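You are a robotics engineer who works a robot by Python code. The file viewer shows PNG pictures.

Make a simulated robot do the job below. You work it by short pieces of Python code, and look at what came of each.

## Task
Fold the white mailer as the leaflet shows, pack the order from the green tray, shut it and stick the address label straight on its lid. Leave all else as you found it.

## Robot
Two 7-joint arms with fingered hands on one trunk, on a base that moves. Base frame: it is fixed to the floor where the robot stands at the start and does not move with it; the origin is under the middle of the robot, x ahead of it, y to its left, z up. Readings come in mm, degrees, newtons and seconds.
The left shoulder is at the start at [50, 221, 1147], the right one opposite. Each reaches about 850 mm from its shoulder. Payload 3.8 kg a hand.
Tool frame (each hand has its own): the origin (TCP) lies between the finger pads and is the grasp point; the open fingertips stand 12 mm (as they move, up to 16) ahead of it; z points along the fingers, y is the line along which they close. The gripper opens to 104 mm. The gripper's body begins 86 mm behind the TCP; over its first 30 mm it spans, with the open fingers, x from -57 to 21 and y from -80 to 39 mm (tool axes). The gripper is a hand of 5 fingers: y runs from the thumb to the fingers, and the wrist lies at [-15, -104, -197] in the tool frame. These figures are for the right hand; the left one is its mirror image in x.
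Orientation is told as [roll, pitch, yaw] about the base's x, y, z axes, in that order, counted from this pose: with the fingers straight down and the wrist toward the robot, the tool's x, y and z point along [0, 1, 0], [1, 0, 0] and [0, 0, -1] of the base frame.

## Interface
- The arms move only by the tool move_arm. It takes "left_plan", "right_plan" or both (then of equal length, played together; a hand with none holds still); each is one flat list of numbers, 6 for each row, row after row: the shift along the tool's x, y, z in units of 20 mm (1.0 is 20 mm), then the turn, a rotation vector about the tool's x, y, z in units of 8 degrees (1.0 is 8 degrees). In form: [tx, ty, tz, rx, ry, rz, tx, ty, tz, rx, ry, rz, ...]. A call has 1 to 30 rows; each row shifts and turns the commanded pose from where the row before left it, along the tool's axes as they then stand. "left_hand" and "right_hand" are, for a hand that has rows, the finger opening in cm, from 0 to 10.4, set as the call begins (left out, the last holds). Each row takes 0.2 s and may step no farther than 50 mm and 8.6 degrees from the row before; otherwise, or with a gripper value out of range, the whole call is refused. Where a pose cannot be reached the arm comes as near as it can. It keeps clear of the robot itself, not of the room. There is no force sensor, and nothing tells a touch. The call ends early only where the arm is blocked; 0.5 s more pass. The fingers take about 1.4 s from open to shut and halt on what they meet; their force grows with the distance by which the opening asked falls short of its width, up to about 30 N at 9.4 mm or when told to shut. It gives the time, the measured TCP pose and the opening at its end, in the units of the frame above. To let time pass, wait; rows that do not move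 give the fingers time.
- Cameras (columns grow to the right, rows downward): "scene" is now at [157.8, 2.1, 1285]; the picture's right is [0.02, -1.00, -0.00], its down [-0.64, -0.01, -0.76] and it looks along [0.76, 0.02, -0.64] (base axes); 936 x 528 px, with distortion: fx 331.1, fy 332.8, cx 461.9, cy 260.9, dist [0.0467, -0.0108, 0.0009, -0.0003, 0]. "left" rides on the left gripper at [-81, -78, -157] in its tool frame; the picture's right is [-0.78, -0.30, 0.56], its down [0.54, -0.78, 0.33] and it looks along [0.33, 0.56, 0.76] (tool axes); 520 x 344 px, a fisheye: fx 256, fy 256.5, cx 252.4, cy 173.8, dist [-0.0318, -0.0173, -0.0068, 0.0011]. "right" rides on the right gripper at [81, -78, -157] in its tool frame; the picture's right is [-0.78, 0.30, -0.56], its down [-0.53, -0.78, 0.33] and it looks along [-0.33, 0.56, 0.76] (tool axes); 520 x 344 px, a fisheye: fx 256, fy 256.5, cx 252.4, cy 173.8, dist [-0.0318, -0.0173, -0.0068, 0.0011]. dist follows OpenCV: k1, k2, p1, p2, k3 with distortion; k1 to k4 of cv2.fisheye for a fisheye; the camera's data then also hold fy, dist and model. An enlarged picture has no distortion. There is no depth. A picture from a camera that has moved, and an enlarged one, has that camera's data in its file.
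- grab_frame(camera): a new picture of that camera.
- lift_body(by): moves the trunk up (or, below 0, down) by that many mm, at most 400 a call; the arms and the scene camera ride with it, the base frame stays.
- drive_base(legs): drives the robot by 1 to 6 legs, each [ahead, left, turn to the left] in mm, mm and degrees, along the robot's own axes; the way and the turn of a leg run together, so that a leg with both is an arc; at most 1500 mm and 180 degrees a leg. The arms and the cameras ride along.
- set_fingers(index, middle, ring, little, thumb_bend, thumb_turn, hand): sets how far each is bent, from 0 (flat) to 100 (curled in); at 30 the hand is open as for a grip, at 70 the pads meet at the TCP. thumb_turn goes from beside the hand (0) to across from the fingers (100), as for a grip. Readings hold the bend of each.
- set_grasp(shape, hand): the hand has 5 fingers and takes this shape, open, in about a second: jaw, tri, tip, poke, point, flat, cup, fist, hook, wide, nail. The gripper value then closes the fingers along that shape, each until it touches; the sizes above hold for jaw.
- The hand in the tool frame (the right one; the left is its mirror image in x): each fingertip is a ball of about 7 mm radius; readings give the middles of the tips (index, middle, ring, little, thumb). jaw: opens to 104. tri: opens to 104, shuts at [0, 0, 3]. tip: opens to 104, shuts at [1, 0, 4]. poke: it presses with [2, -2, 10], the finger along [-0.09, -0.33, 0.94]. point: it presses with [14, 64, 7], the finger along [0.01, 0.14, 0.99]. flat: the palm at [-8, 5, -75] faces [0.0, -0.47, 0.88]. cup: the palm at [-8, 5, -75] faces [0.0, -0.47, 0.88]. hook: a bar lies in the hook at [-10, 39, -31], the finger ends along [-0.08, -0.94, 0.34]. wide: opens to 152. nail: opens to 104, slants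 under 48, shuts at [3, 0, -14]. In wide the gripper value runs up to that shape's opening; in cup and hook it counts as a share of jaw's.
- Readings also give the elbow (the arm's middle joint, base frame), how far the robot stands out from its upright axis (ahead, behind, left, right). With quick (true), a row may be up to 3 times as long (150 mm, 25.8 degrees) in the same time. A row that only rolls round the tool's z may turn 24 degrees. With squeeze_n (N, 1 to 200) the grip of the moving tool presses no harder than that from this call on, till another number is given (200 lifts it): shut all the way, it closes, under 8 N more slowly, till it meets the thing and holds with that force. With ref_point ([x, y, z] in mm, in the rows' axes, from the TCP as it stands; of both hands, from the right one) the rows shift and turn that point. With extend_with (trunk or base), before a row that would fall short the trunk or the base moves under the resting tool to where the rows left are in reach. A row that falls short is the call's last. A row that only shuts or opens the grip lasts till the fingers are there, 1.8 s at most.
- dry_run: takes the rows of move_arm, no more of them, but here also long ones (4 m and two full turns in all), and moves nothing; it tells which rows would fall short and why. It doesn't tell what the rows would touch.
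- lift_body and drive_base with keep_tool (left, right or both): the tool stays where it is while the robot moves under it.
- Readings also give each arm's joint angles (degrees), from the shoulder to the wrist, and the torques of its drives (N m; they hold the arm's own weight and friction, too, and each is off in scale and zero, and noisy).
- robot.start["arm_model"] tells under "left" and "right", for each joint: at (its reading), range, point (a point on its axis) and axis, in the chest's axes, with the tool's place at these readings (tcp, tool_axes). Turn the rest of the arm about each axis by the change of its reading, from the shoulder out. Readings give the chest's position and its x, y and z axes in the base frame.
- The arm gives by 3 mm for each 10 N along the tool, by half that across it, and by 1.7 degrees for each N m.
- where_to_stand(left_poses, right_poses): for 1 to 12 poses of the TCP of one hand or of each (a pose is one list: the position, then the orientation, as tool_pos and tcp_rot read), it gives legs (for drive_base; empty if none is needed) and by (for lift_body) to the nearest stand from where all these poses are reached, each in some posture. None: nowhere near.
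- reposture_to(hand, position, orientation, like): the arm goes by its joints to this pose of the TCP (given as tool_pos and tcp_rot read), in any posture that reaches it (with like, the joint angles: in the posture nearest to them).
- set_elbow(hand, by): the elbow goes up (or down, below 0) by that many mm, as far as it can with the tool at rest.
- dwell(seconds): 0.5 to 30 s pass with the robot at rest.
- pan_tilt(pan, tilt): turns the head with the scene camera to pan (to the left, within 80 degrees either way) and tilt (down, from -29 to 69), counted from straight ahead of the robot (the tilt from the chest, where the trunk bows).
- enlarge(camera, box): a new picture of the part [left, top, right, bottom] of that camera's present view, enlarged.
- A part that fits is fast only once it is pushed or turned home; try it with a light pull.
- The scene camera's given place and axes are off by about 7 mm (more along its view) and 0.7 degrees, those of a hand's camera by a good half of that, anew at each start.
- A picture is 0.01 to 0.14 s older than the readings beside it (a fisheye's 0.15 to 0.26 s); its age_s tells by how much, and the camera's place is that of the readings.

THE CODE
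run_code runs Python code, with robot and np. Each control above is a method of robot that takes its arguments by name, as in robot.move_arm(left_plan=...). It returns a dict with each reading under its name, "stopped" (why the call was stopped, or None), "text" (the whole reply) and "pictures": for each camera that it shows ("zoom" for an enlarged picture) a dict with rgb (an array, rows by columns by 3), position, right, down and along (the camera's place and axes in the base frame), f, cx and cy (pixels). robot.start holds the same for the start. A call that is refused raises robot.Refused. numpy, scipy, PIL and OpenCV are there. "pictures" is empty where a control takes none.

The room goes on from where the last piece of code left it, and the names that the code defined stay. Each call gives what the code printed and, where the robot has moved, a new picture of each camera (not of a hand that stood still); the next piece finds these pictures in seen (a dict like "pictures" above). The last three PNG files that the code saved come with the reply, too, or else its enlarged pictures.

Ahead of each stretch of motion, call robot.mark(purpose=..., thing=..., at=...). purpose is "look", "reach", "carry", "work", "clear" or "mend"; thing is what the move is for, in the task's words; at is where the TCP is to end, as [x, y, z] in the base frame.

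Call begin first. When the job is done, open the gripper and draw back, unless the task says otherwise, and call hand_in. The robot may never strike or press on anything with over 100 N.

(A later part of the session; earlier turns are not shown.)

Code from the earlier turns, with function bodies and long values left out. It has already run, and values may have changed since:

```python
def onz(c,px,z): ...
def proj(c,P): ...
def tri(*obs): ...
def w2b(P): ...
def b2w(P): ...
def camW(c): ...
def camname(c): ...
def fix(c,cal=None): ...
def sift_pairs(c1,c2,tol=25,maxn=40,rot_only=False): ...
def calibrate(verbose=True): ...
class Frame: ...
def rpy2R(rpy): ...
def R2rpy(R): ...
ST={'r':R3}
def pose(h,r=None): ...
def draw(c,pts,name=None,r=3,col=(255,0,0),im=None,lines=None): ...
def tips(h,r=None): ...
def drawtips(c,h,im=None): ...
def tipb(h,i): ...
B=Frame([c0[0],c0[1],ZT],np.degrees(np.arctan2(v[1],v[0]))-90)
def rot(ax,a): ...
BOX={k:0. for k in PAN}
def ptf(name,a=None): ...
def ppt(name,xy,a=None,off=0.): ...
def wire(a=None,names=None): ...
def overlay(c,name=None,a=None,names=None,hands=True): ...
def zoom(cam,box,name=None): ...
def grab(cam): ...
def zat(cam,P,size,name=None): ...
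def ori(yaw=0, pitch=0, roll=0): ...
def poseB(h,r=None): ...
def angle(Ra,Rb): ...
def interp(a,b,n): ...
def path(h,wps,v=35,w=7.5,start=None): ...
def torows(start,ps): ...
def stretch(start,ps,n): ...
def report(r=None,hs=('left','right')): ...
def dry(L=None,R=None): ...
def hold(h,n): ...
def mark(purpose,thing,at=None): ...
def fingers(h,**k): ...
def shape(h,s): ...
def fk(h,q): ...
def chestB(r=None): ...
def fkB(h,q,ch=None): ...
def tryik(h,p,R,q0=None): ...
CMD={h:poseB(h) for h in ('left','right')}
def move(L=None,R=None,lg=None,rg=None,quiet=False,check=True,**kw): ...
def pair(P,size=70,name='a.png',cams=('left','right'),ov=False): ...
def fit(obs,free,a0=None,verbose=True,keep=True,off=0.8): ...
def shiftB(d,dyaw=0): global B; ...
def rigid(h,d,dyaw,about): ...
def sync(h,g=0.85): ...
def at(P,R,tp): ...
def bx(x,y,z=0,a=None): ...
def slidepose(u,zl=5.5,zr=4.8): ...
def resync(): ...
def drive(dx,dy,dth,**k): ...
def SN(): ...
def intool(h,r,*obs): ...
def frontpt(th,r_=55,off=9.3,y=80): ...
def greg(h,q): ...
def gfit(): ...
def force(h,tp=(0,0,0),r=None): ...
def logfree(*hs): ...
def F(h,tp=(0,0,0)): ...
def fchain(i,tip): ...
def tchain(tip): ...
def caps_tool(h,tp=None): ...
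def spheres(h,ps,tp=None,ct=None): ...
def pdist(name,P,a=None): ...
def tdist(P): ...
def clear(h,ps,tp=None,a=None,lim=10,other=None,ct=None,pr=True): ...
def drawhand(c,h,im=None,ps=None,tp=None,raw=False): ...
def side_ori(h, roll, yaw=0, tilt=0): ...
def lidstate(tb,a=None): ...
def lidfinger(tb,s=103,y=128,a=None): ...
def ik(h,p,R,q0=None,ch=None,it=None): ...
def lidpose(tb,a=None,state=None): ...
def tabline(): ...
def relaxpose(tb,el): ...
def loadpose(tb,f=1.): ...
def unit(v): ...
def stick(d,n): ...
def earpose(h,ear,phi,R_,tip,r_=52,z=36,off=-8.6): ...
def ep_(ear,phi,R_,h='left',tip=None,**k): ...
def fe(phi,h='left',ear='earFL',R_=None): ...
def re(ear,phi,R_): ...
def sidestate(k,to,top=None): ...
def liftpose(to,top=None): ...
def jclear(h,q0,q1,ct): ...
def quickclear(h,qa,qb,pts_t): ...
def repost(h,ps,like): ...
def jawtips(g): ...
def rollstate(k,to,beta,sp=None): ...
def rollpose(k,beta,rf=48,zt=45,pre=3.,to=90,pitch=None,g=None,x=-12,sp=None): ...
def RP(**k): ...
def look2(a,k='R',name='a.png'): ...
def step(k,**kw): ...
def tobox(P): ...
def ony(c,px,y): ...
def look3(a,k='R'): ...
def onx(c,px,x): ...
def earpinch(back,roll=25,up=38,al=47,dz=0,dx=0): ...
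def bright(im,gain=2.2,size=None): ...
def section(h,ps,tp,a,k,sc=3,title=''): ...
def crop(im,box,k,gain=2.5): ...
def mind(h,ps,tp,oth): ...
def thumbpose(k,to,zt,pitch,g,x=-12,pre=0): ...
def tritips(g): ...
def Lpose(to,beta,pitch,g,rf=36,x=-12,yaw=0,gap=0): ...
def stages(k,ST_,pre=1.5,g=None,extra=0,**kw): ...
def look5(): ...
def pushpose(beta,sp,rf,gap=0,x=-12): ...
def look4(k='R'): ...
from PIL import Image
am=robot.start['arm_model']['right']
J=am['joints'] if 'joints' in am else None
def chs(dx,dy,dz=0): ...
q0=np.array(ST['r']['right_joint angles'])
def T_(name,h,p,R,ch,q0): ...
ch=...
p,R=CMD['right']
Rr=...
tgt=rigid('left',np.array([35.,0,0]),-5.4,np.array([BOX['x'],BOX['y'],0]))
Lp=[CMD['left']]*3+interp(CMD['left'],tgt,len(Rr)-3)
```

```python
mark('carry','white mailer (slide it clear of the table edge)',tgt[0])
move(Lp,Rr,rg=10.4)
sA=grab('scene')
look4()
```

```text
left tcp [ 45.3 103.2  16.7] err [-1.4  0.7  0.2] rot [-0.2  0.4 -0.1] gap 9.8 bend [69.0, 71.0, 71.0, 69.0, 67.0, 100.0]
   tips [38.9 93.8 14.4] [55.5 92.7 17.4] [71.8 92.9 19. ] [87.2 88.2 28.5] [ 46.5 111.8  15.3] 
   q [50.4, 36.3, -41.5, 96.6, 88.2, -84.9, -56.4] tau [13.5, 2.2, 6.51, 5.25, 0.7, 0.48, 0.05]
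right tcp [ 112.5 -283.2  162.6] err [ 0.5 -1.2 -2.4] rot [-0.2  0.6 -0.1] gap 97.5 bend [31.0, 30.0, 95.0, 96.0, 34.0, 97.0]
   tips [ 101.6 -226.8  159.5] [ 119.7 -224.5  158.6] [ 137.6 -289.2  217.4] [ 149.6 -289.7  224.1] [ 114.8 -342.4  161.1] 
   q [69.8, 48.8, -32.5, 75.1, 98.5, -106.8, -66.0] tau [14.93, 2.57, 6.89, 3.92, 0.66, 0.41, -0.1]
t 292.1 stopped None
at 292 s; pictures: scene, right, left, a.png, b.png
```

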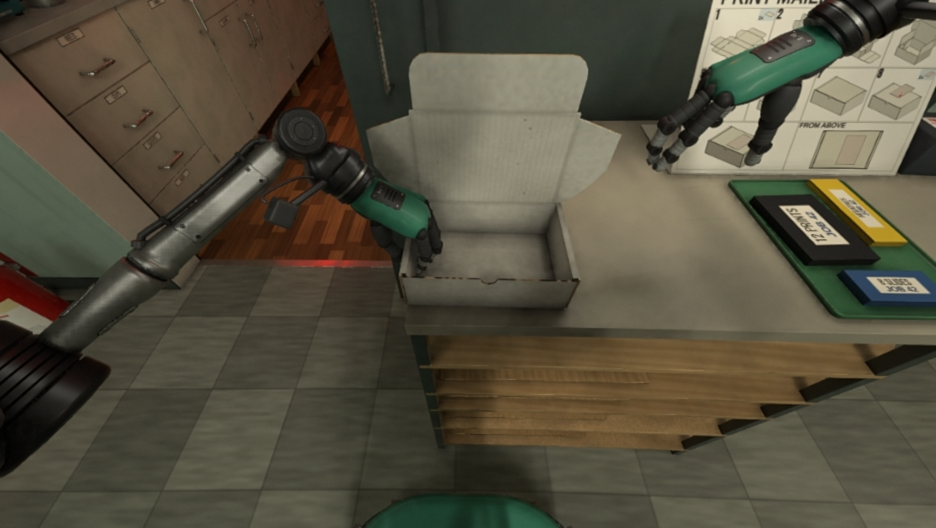

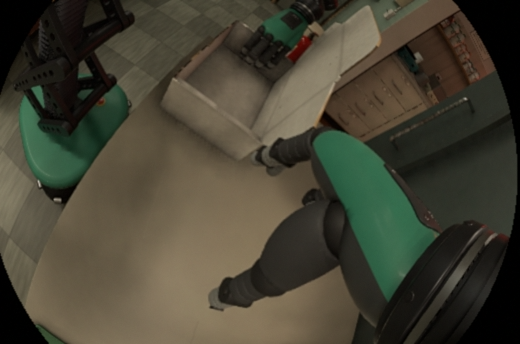

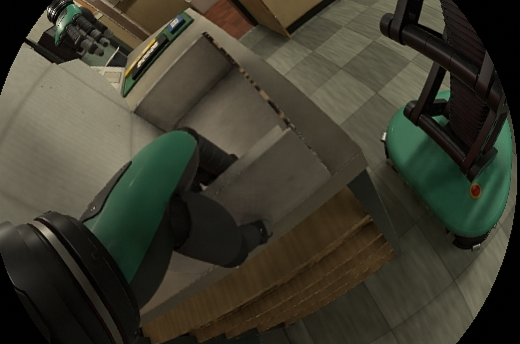

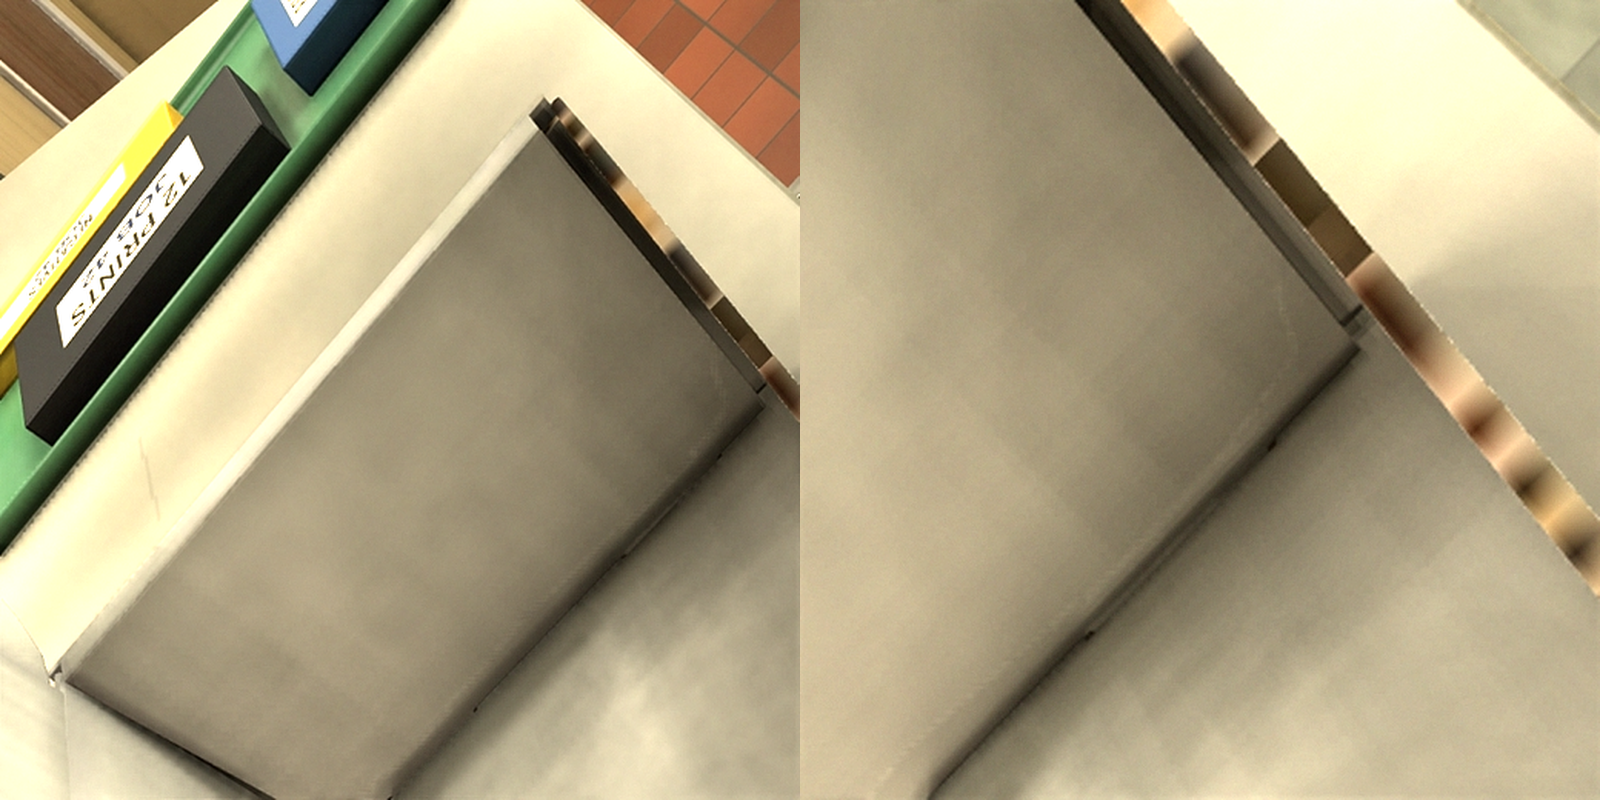

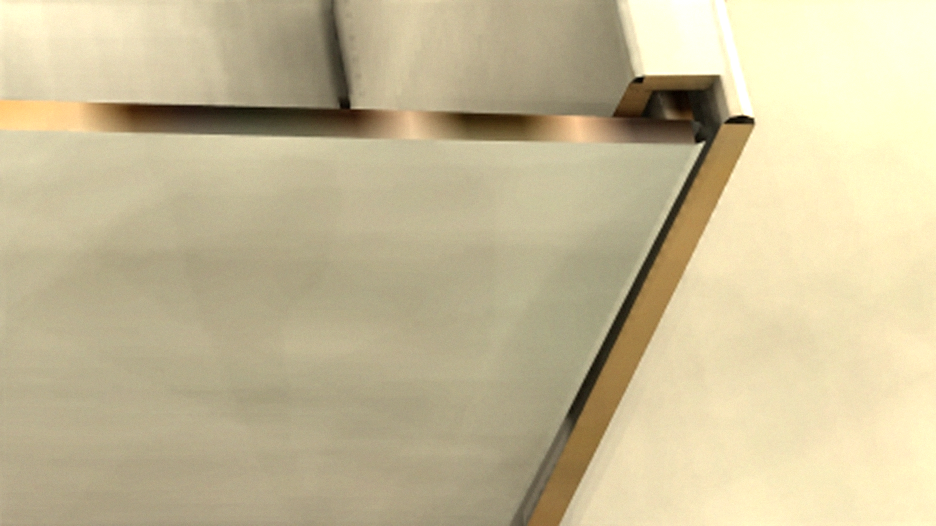

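```python
BOX.update(x=57.0,y=-11.2,yaw=0)
tA=zoom('scene',[720,160,936,330])
tAl=zat('left',np.array([130,-570,15.]),60)
mark('carry','white mailer (slide it next to the green tray)',CMD['left'][0]+np.array([20,-275,0]))
drive(20,-275,0)
report()
tB=zoom('scene',[540,160,800,340],'a.png')
```

```text
robot at [-396.4 -265.1] 1.3 None []
left tcp [  63.7 -166.1   15.5] err [0. 0. 0.] rot [0. 0. 0.] gap 10.0 bend [69.0, 71.0, 71.0, 69.0, 67.0, 100.0]
   tips [  57.3 -175.6   13.2] [  74.  -176.5   16.2] [  90.3 -176.3   17.8] [ 105.7 -180.9   27.2] [  64.9 -157.5   14.1] 
   q [50.3, 36.4, -41.5, 96.7, 88.2, -84.9, -56.3] tau [13.99, 1.98, 6.65, 4.69, 0.65, 0.49, 0.07]
right tcp [ 132.2 -553.   161.5] err [0. 0. 0.] rot [0. 0. 0.] gap 97.5 bend [31.0, 30.0, 95.0, 96.0, 34.0, 97.0]
   tips [ 120.9 -496.6  158.4] [ 139.1 -494.2  157.5] [ 157.3 -558.8  216.3] [ 169.3 -559.2  223.1] [ 135.  -612.1  160. ] 
   q [69.8, 48.8, -32.5, 75.2, 98.5, -106.8, -66.0] tau [15.18, 3.26, 6.83, 3.65, 0.65, 0.47, -0.09]
t 296.9 stopped None
at 297 s; pictures: scene, right, left, a.png
```

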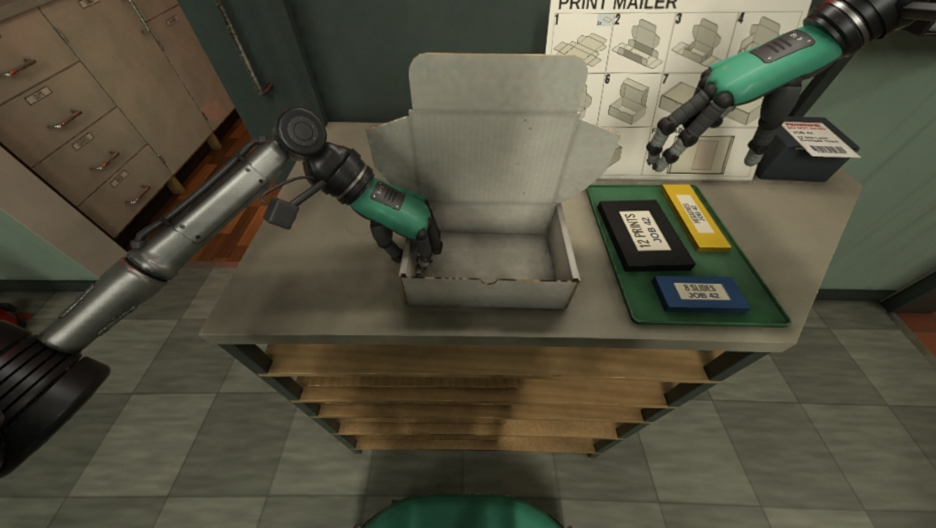

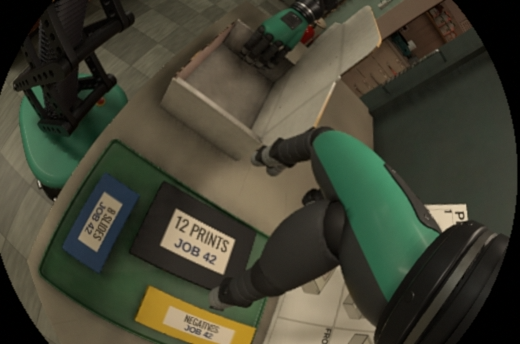

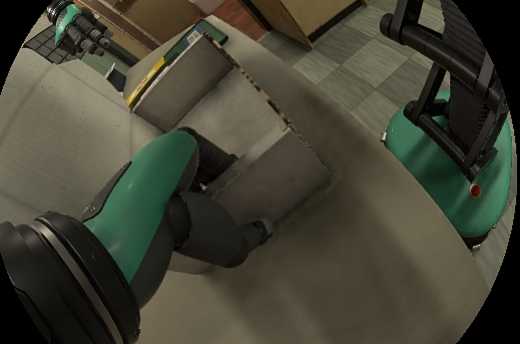

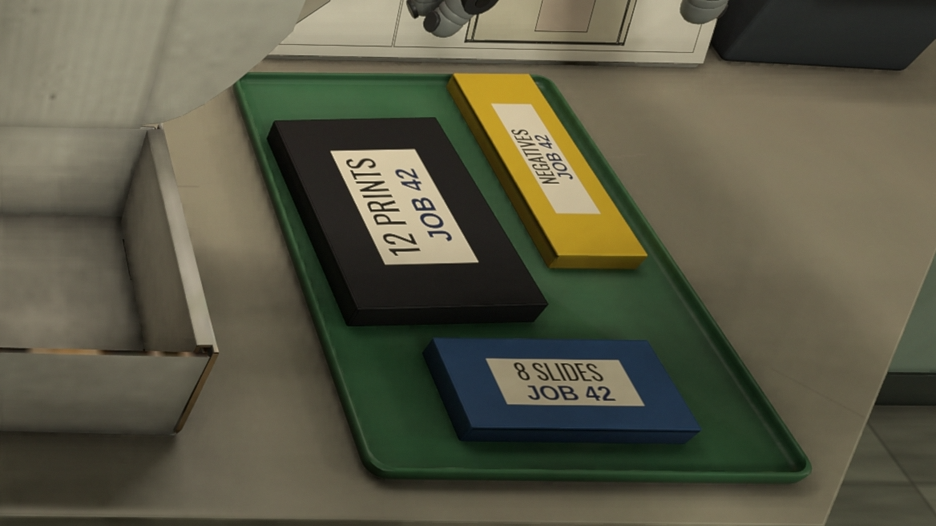

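```python
BOX.update(x=75.4,y=-280.6)
try: calibrate()
except Exception as e: print('cal',e)
kS=zoom('scene',[570,190,730,280],'a.png')
kR=zoom('right',[100,160,290,344],'b.png')
kR2=zoom('right',[30,130,200,300],'c.png')
for c in (kS,kR,kR2): print(c['rgb'].shape,c['f'])
```

```text
scene [-3.25, 7.77, 0.4, -0.7, -0.32, -0.37] [0.87, 0.87, 0.57, 0.1, 0.08, 0.03]
left [-3.03, -0.39, -3.76, -0.5, -0.26, -0.01] [0.62, 0.6, 0.71, 0.1, 0.12, 0.07]
right [4.88, -1.1, 4.92, -0.37, -0.5, 0.09] [0.51, 0.53, 0.67, 0.09, 0.1, 0.07]
(526, 936, 3) 1954.1
(520, 520, 3) 481.0
(520, 520, 3) 376.1
at 299 s; pictures: a.png, b.png, c.png
```

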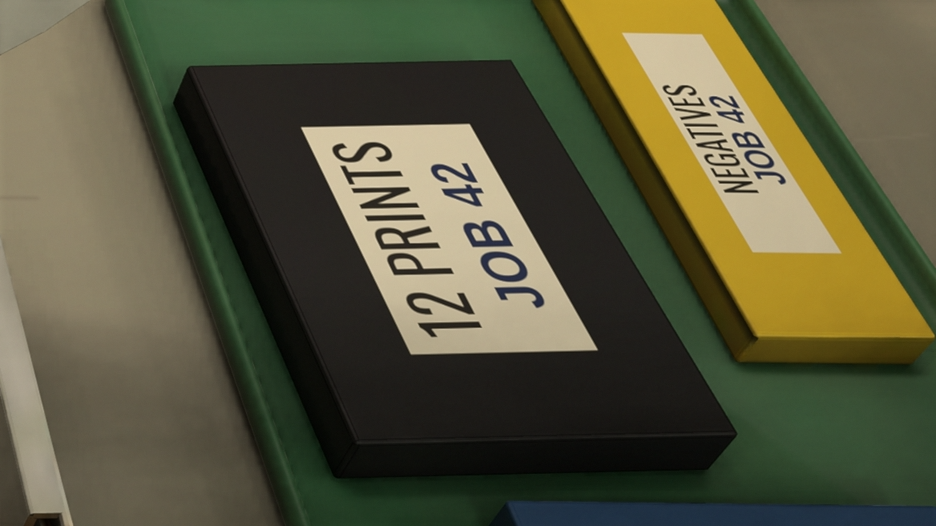

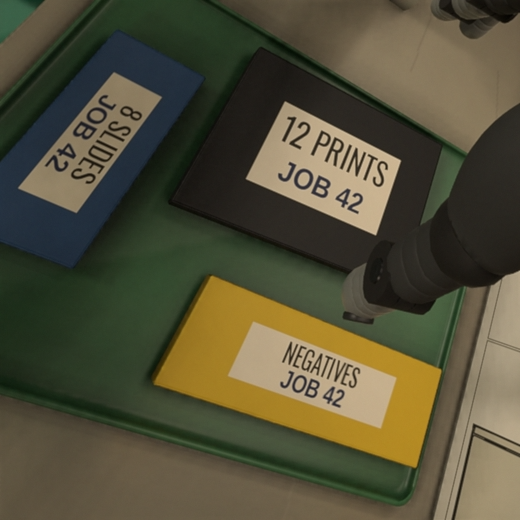

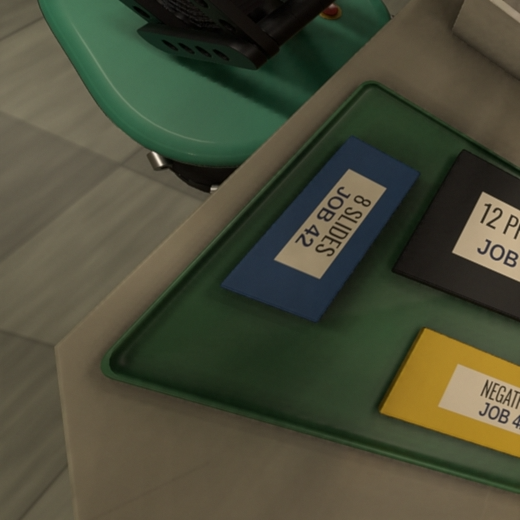

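```python
cS,cR,cR2,cB=B.cam(kS),B.cam(kR),B.cam(kR2),B.cam(tB)
def T2(a,pa,b,pb,n=''):
    r=tri((a,pa),(b,pb)); print(n,r); return r
print('black label')
for pa,pb in [((302,127),(401,160)),((471,124),(376,235)),((598,350),(246,178)),((411,354),(285,101))]: T2(cS,pa,cR,pb)
print('black top')
for pa,pb in [((190,66),(441,148)),((737,433),(169,201)),((356,443),(261,46))]: T2(cS,pa,cR,pb)
print('yellow')
for pa,pb in [((622,33),(397,377)),((702,35),(381,428)),((841,253),(229,375)),((751,252),(252,322)),((754,337),(211,275)),((934,338),(153,383))]: T2(cS,pa,cR,pb)
print('blue')
for pa,pb in [((433,338),(420,172)),((647,340),(318,322)),((700,430),(221,285)),((468,428),(352,137)),((486,358),(387,188)),((619,360),(320,279)),((645,406),(275,260)),((507,405),(350,168))]: T2(cB,pa,cR2,pb)
print('tray corner'); T2(cB,(808,467),cR2,(104,367))
```

```text
black label
 (array([ 192.5, -515.4,   19.5]), [0.7, 0.7])
 (array([ 196. , -566.3,   19.4]), [0.9, 0.9])
 (array([ 106.6, -572.2,   18.8]), [1.0, 1.0])
 (array([ 103.1, -521.4,   18.8]), [0.8, 0.8])
black top
 (array([ 221.1, -489.9,   16.8]), [0.2, 0.2])
 (array([  78.6, -599.1,   18. ]), [0.2, 0.2])
 (array([  72.1, -498.3,   18.2]), [0.9, 0.9])
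yellow
 (array([ 245.4, -630.6,   15.4]), [1.0, 1.0])
 (array([ 245.9, -655.7,   15. ]), [1.1, 1.1])
 (array([ 150.8, -658.2,   14.3]), [1.2, 1.2])
 (array([ 150. , -633.5,   13.8]), [0.5, 0.5])
 (array([ 118.1, -621.7,   12.9]), [0.7, 0.7])
 (array([ 119.4, -671. ,   13. ]), [0.7, 0.7])
blue
 (array([  55.5, -532.4,   16.3]), [0.7, 0.7])
 (array([  59.2, -641.6,   15.2]), [1.1, 1.1])
 (array([   5.8, -642.7,   14.5]), [0.7, 0.7])
 (array([   3.8, -533.9,   13. ]), [0.4, 0.4])
 (array([  43.7, -554.5,   16.7]), [1.0, 1.0])
 (array([  45.3, -621.2,   15.9]), [0.9, 0.9])
 (array([  18.4, -621.8,   15.3]), [1.1, 1.1])
 (array([  16.2, -554.7,   16.1]), [1.2, 1.2])
tray corner
 (array([  -9. , -690.3,    7.8]), [0.2, 0.2])
at 299 s; pictures: none, as the robot has not moved
```

```python
def thick(c,ptop,pbot,ztop):
    P=onz(c,ptop,ztop); best=min(np.arange(0,30,.1),key=lambda t:np.linalg.norm(np.array(proj(c,P-np.array([0,0,t]))).ravel()-np.array(pbot)))
    return P.round(1),round(best,1)
print(thick(cS,(356,443),(337,478),18.8),thick(cS,(737,433),(707,470),18.8),thick(cS,(190,66),(174,103),18.8))
print(thick(cS,(754,337),(737,362),14),thick(cB,(468,428),(460,441),16),thick(cB,(700,430),(686,443),16))
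for p in [(190,66),(512,60),(737,433),(356,443)]: print(onz(cS,p,18.8).round(1))
for p in [(441,148),(169,201),(261,46)]: print(onz(cR,p,18.8).round(1))
for z in (6,8,10,12):
    print(z,[onz(cS,p,z).round(1)[:2] for p in [(116,0),(205,250),(292,510)]],[onz(cR,p,z).round(1)[:2] for p in [(215,2),(350,86),(450,146)]])
ct=caps_tool('right',tritips(104)); print(type(ct),len(ct)); print(ct[:3])
print(tips('right'))
```

```text
(array([  70.7, -498.3,   18.8]), np.float64(14.4)) (array([  77.8, -598.6,   18.8]), np.float64(15.4)) (array([ 219. , -488.7,   18.8]), np.float64(15.1))
(array([ 116.4, -621. ,   14. ]), np.float64(9.8)) (array([   1.5, -532.1,   16. ]), np.float64(10.3)) (array([   4.4, -641.9,   16. ]), np.float64(11.0))
[ 219.  -488.7   18.8]
[ 225.5 -588.8   18.8]
[  77.8 -598.6   18.8]
[  70.7 -498.3   18.8]
[ 219.8 -491.    18.8]
[  78.8 -599.1   18.8]
[  72.7 -497.9   18.8]
6 [array([ 266.6, -479.3]), array([ 152.4, -482.2]), array([  58. , -483.1])] [array([  33.6, -483.4]), array([ 139.9, -482.3]), array([ 233.4, -479.7])]
8 [array([ 264.1, -478.2]), array([ 150.4, -481.1]), array([  56.5, -482. ])] [array([  33.8, -484.4]), array([ 139.4, -483.2]), array([ 232.3, -480.6])]
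10 [array([ 261.5, -477.2]), array([ 148.4, -480. ]), array([  54.9, -480.9])] [array([  34. , -485.3]), array([ 138.9, -484.1]), array([ 231.2, -481.6])]
12 [array([ 259. , -476.1]), array([ 146.4, -478.9]), array([  53.4, -479.8])] [array([  34.1, -486.2]), array([ 138.4, -485.1]), array([ 230.1, -482.5])]
<class 'list'> 22
[('index1', array([ 10.,  17., -86.]), array([  9.3,  41.1, -34.3]), 9.5), ('index2', array([  9.3,  41.1, -34.3]), array([  9. ,  51.7, -11.7]), 8.5), ('index3', array([  9. ,  51.7, -11.7]), array([ 8.8, 59. ,  4. ]), 7.2)]
[[ 516.8  480.8 1009.8]
 [ 534.4  476.  1008.9]
 [ 526.   409.4 1067.7]
 [ 536.9  404.3 1074.5]
 [ 484.6  369.  1011.4]]
at 299 s; pictures: none, as the robot has not moved
```

```python
hS=zoom('scene',[620,30,860,190])
c=B.cam(hS); p,R=poseB('right')
import cv2
# rectify onto the tool's y-z plane at a given tool x
def toolortho(c,p,R,x0,s=5,yr=(-100,100),zr=(-130,30)):
    ys=np.arange(yr[1],yr[0],-1/s); zs=np.arange(zr[0],zr[1],1/s)
    Y,Z=np.meshgrid(ys,zs)
    P=p+np.stack([np.full_like(Y,x0),Y,Z],-1).reshape(-1,3)@R.T
    uv=np.array(proj(c,P)).reshape(len(zs),len(ys),2).astype(np.float32)
    im=cv2.remap(c['rgb'],uv[...,0],uv[...,1],cv2.INTER_LINEAR)
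    im=np.ascontiguousarray(im)
    for y in range(-100,101,10):
        u=int((yr[1]-y)*s); cv2.line(im,(u,0),(u,im.shape[0]),(255,0,0) if y%50==0 else (255,160,0),1); cv2.putText(im,str(y),(u+2,12),0,.4,(255,0,0),1)
    for z in range(-120,21,20):
        v=int((z-zr[0])*s); cv2.line(im,(0,v),(20,v),(255,0,0),1); cv2.putText(im,str(z),(22,v+4),0,.4,(255,0,0),1)
    return im
Image.fromarray(toolortho(c,p,R,-8.8)).save('a.png')
Image.fromarray(toolortho(c,p,R,0)).save('b.png')
print(ST['r']['right_fingertips'])
```

```text
[[9.0, 56.8, 3.0], [-9.2, 58.5, 3.7], [-24.3, -7.0, -55.0], [-36.2, -7.9, -61.9], [-0.4, -59.2, 1.7]]
at 301 s; pictures: a.png, b.png
```

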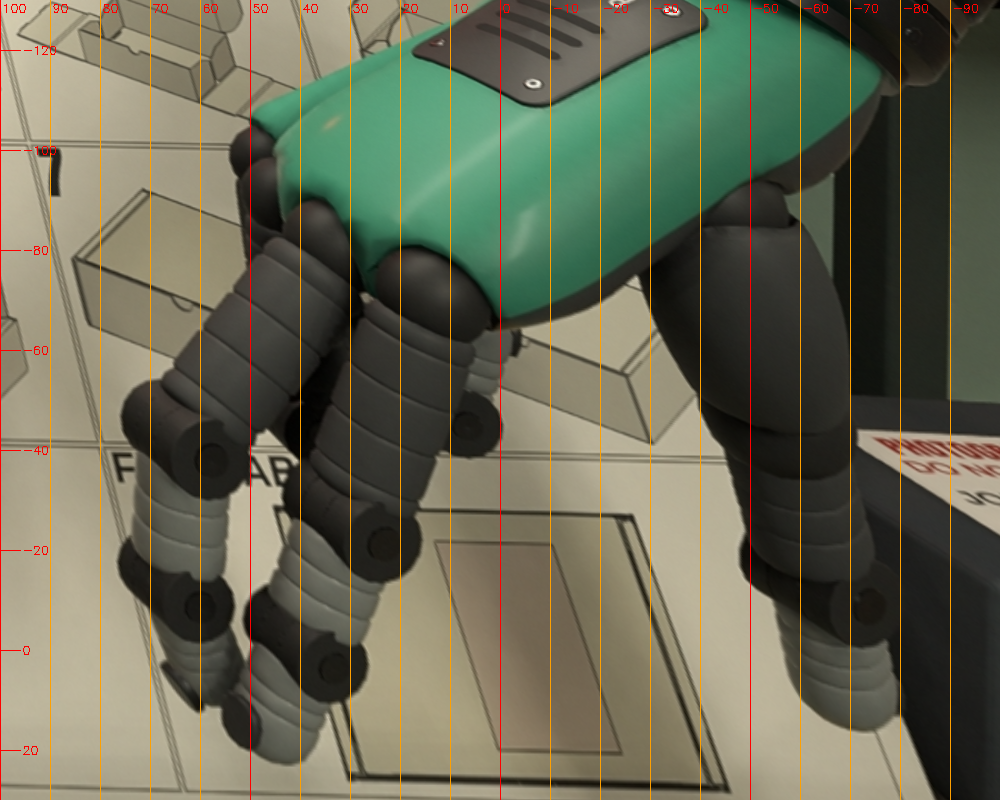

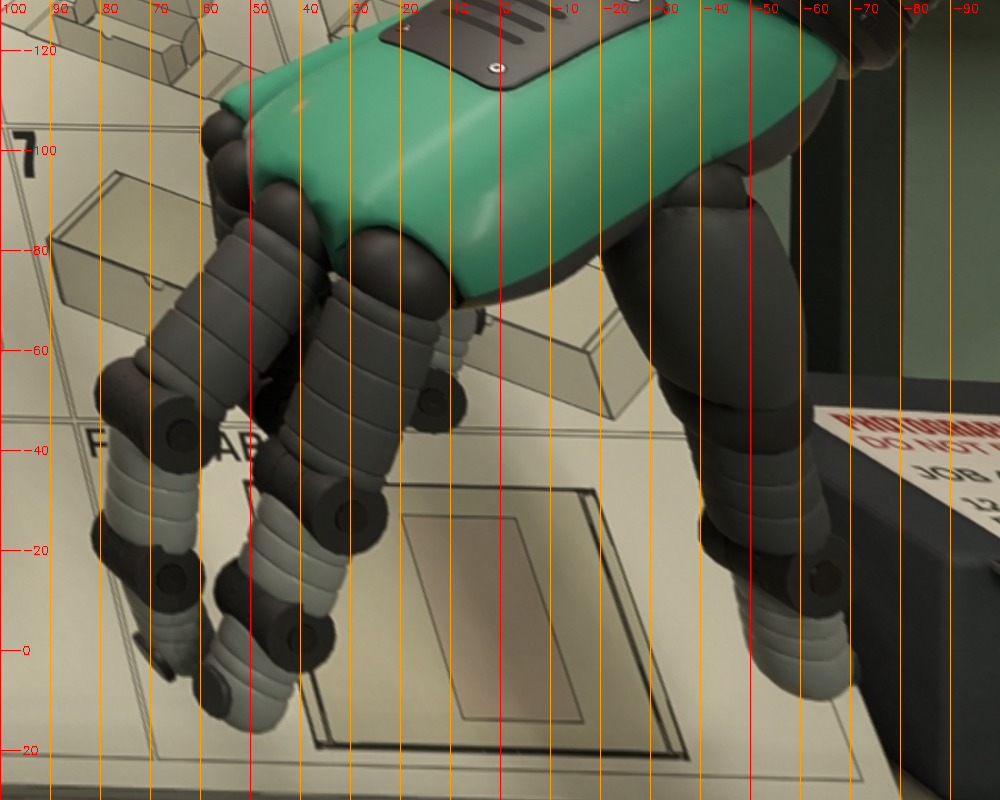

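```python
bS=zoom('scene',[390,190,590,320],'a.png')
bR=zoom('right',[150,15,290,165]); bright(bR['rgb'],1.8,1040).save('b.png') if hasattr(bright(bR['rgb'],1.8,1040),'save') else Image.fromarray(bright(bR['rgb'],1.8,1040)).save('b.png')
overlay(B.cam(bS),'c.png',hands=False)
```

```text
Traceback (most recent call last):
  File "code221", line 2, in <module>
    bR=zoom('right',[150,15,290,165]); bright(bR['rgb'],1.8,1040).save('b.png') if hasattr(bright(bR['rgb'],1.8,1040),'save') else Image.fromarray(bright(bR['rgb'],1.8,1040)).save('b.png')
                                                                                           ~~~~~~^^^^^^^^^^^^^^^^^^^^
  File "code132", line 4, in bright
    im=np.clip(im.astype(float)*gain,0,255).astype(np.uint8);im=Image.fromarray(im);return im.resize(size,Image.LANCZOS) if size else im
                                                                                           ~~~~~~~~~^^^^^^^^^^^^^^^^^^^^
TypeError: 'int' object is not iterable
at 304 s; pictures: a.png
```

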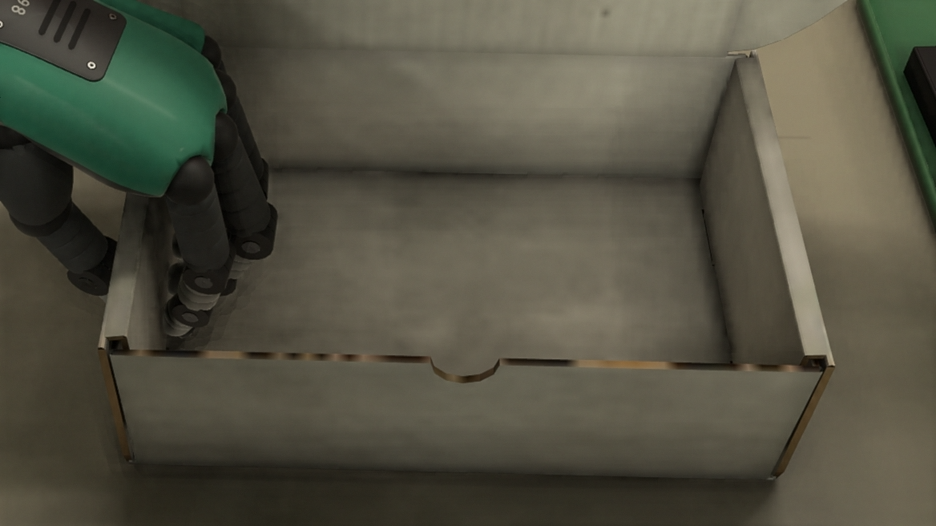

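```python
bright(bR['rgb'],1.8,(1040,1040)).save('b.png')
overlay(B.cam(bS),'c.png',hands=False)
c=B.cam(bS)
for n,px,z in [('FL top',(100,349),69.5),('FR top',(832,365),69.5),('FR bot',(776,479),0.5),('FL bot',(129,462),0.5),('BR top',(752,55),69.5),('front in L',(130,350),68.5),('front in R',(800,365),68.5),('back floor R',(700,179),2),('back floor L',(275,169),2),('hinge L',(260,48),69),('hinge R',(720,57),69)]:
    print(n,onz(c,px,z).round(1))
```

```text
FL top [   0.6 -164.9   69.5]
FR top [   2.9 -398.2   69.5]
FR bot [   2.9 -397.     0.5]
FL bot [   1.4 -165.2    0.5]
BR top [ 151.2 -394.9   69.5]
front in L [   1.3 -174.4   68.5]
front in R [   3.3 -388.4   68.5]
back floor R [ 149.5 -388.     2. ]
back floor L [ 148.7 -206.9    2. ]
hinge L [ 148.8 -204.1   69. ]
hinge R [ 150.1 -382.6   69. ]
at 304 s; pictures: b.png, c.png
```

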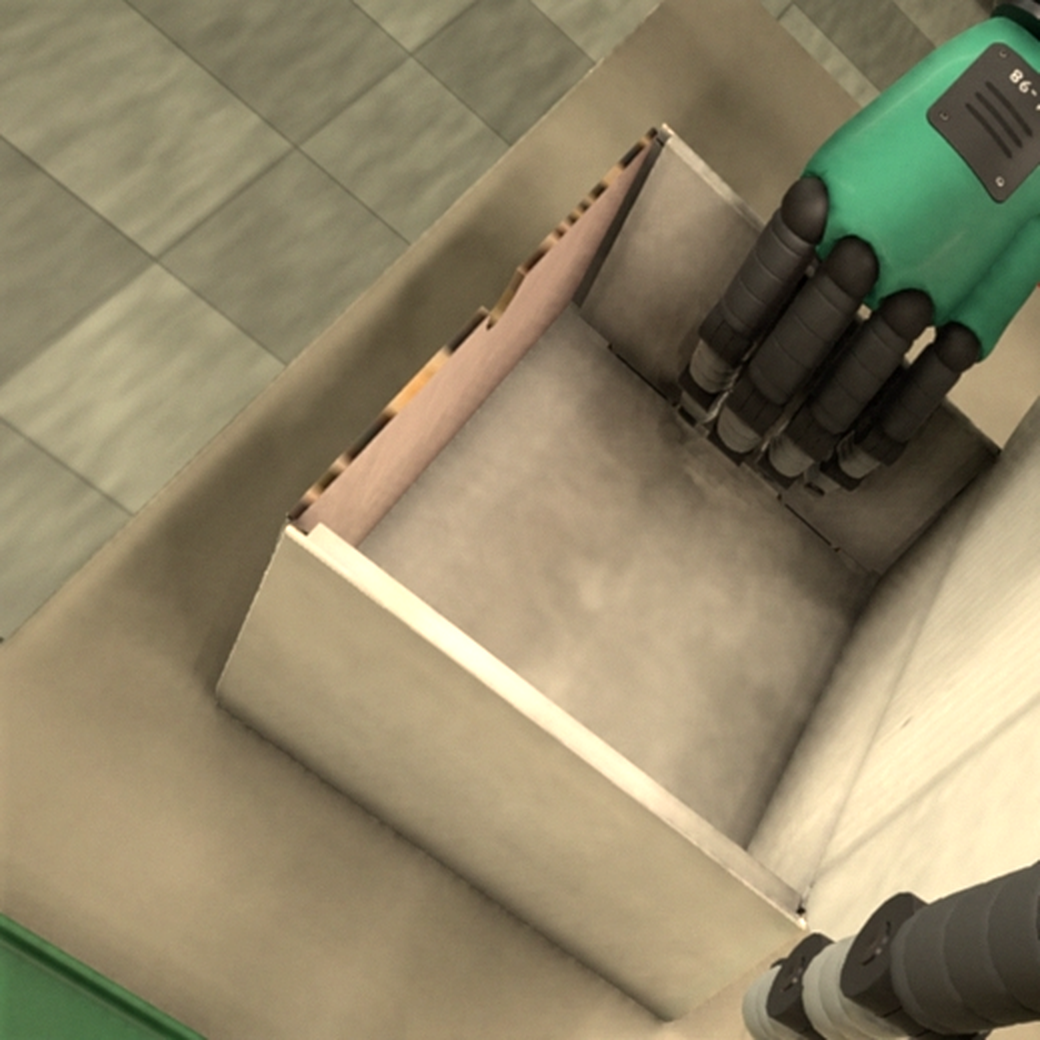

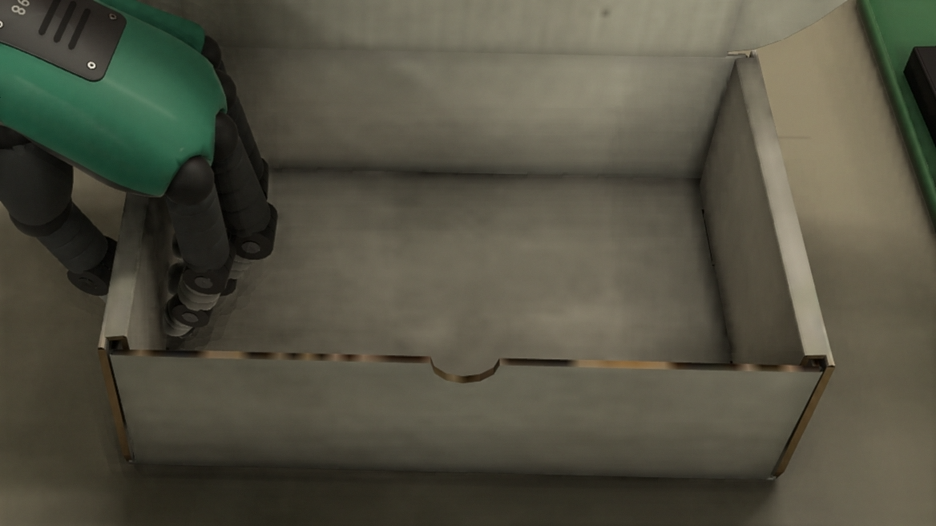

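```python
c2=B.cam(bR)
for n,px,ps,z in [('FR top',(287,527),(832,365),69.5),('FR bot',(217,697),(776,479),.5),('BR top',(806,927),(752,55),69.5),('BR bot',(668,1021),None,.5),('FL top',(665,127),(100,349),69.5)]:
    px=np.array(px)/2-.25
    print(n,onz(c2,px,z).round(1), tri((c2,px),(c,ps)) if ps else '')
# where the scene camera sees the hands' fingertips
print(B.frm(tips('left')).round(1)); print(B.frm(tips('right')).round(1))
drawhand(hS,'right').save('a.png') if hasattr(drawhand(hS,'right'),'save') else None
```

```text
FR top [   3.4 -396.6   69.5] (array([   3.1, -397.7,   70.1]), [0.6, 0.6])
FR bot [   3.8 -395.6    0.5] (array([   3.3, -396.5,    0.9]), [0.8, 0.8])
BR top [ 154.3 -395.5   69.5] (array([ 153.9, -395.3,   68.3]), [0.9, 0.9])
BR bot [ 152.5 -395.     0.5] 
FL top [   0.6 -162.3   69.5] (array([   0.6, -164.8,   70.4]), [0.5, 0.5])
[[  57.3 -175.6   13.2]
 [  74.  -176.5   16.2]
 [  90.3 -176.3   17.8]
 [ 105.7 -180.9   27.2]
 [  64.9 -157.5   14.1]]
[[ 120.9 -496.6  158.4]
 [ 139.1 -494.2  157.5]
 [ 157.3 -558.8  216.3]
 [ 169.3 -559.2  223.1]
 [ 135.  -612.1  160. ]]
at 304 s; pictures: none, as the robot has not moved
```

```python
BOX.update(x=76.7,y=-280,yaw=0.6)
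BK=np.array([148.7,-543.8,0]); Rk=ori(93.6,0)
mark('reach','12 PRINTS wallet',BK+np.array([0,0,18]))
fingers('right',index=24,middle=26,thumb_bend=28)
print(ST['r']['right_fingertips'])
move(R=path('right',[(BK+np.array([0,0,42.]),Rk)],v=35))
print(ST['r']['right_fingertips'])
k1=zoom('scene',[570,170,750,280],'a.png')
k2=zat('right',BK+np.array([0,0,19.]),150); bright(k2['rgb'],1.6,(1040,1040)).save('b.png')
```

```text
right [26.0, 26.0, 95.0, 96.0, 29.0, 97.0] [[7.4, 64.0, 1.7], [-11.3, 65.8, 2.4], [-24.3, -7.0, -55.0], [-36.2, -7.9, -61.9], [0.4, -60.9, 1.4]] None
[[7.4, 64.0, 1.7], [-11.3, 65.8, 2.4], [-24.3, -7.0, -55.0], [-36.2, -7.9, -61.9], [0.4, -60.9, 1.4]]
right tcp [ 148.9 -540.3   42.1] err [0.2 3.5 0.1] rot [-0.2  0.4  0. ] gap 110.1 bend [26.0, 26.0, 95.0, 96.0, 29.0, 97.0]
   tips [ 137.5 -476.9   40.2] [ 156.1 -474.    39.4] [ 174.  -545.6   97. ] [ 186.  -545.7  103.8] [ 152.4 -601.1   40.9] 
   q [59.5, 45.6, -34.7, 70.8, 93.3, -97.0, -77.0] tau [14.89, 4.44, 6.96, 4.61, 0.64, 0.33, -0.11]
t 306.0 stopped None
[[7.4, 64.0, 1.7], [-11.3, 65.8, 2.4], [-24.3, -7.0, -55.0], [-36.2, -7.9, -61.9], [0.4, -60.9, 1.4]]
at 306 s; pictures: scene, right, a.png, b.png
```

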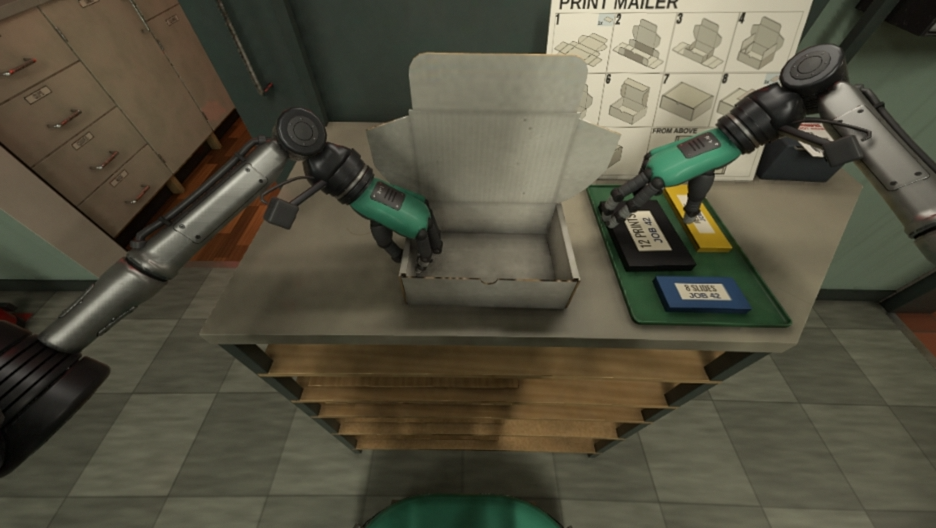

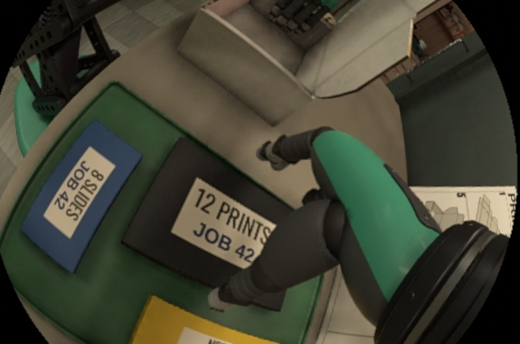

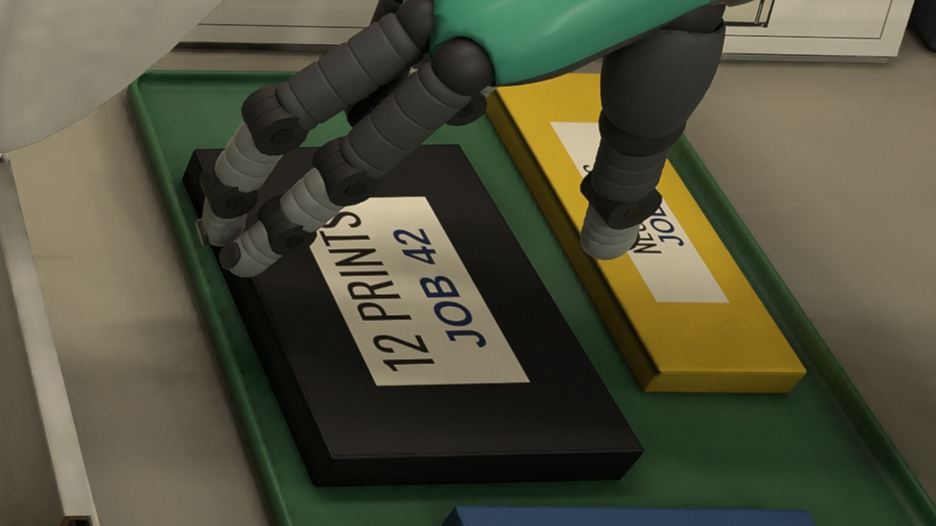

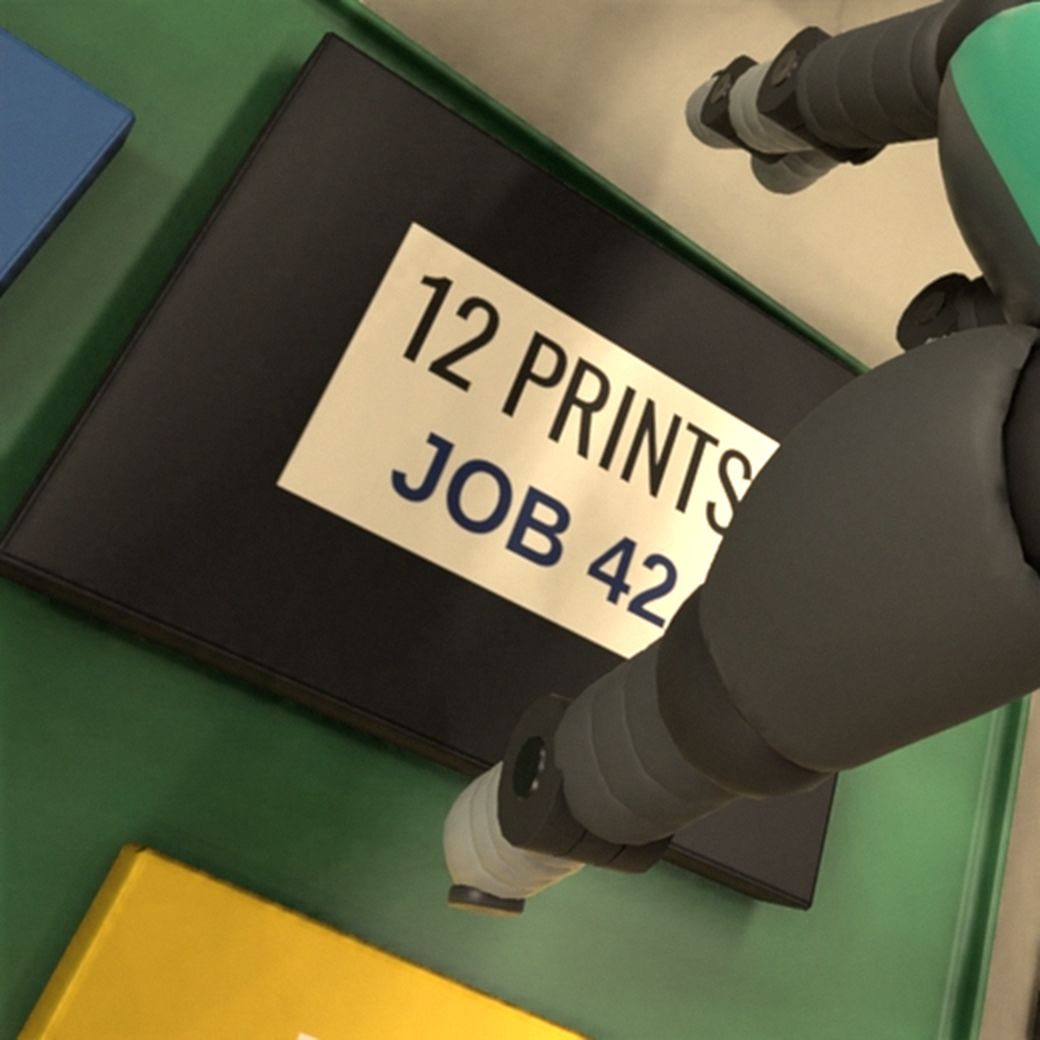

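```python
c=B.cam(k2)
for px in [(330,33),(0,548),(808,897),(412,222),(277,484)]: print(onz(c,np.array(px)/2-.25,18.8).round(1))
move(R=path('right',[(np.array([148.7,-547.5,29]),Rk),(np.array([148.7,-547.3,17]),Rk)],v=8))
print(force('right'))
k1=zoom('scene',[590,190,730,270],'a.png')
k2=zat('right',BK+np.array([0,0,19.]),150); bright(k2['rgb'],1.6,(1040,1040)).save('b.png')
```

```text
[  76.2 -502.8   18.8]
[  83.  -598.    18.8]
[ 224.2 -587.6   18.8]
[ 105.8 -524.2   18.8]
[ 109.5 -573.3   18.8]
right tcp [ 149.  -546.4   17.4] err [0.3 0.9 0.4] rot [0.1 0.  0. ] gap 110.1 bend [26.0, 26.0, 95.0, 96.0, 29.0, 97.0]
   tips [ 137.6 -483.    15.8] [ 156.2 -480.    15.1] [ 173.7 -551.9   72.4] [ 185.6 -552.1   79.3] [ 152.4 -607.2   15.9] 
   q [57.2, 45.3, -34.7, 69.3, 92.6, -94.9, -79.9] tau [14.23, 4.52, 6.56, 4.41, 0.7, 0.25, -0.09]
t 307.4 stopped None
[-0.1  0.1 -0.7]
at 307 s; pictures: scene, right, a.png, b.png
```

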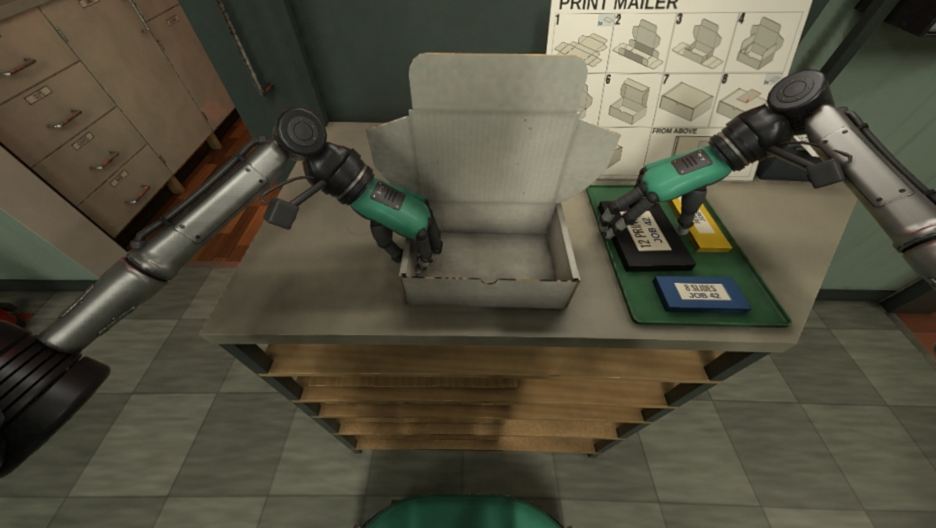

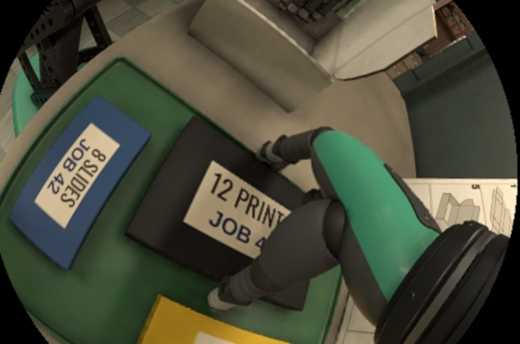

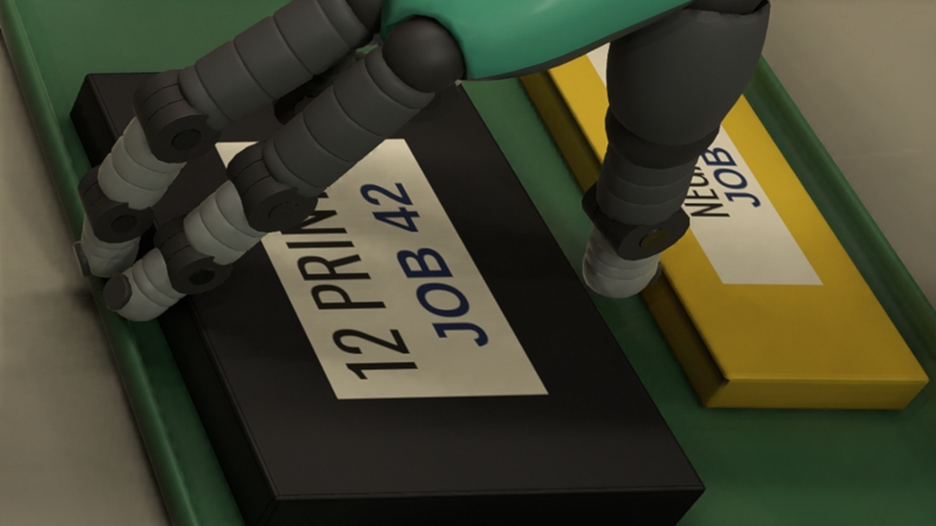

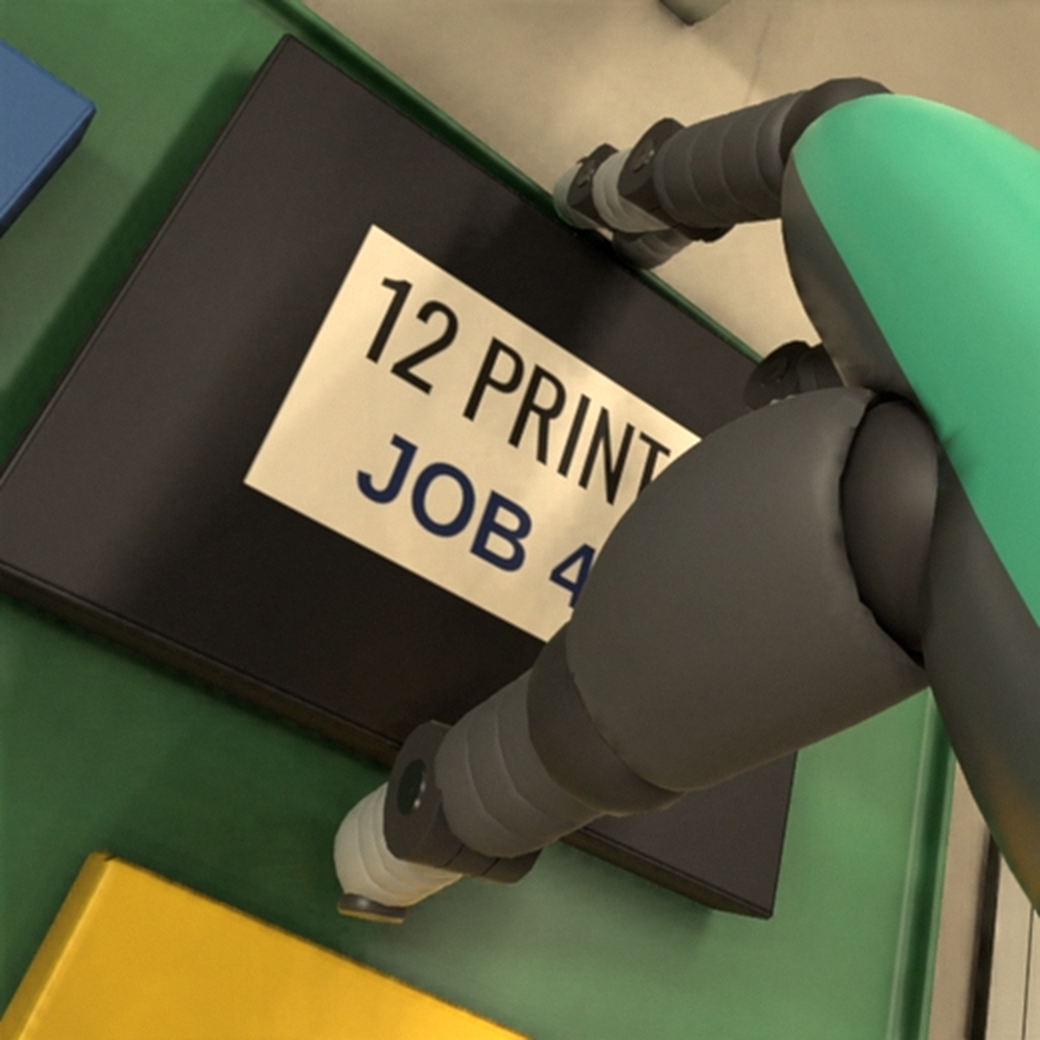

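```python
k2=zoom('right',[110,100,330,320]); bright(k2['rgb'],1.6,(1040,1040)).save('b.png')
print(k2['f'],k2.get('age_s'))
```

```text
466.9 0.239
at 307 s; pictures: b.png
```

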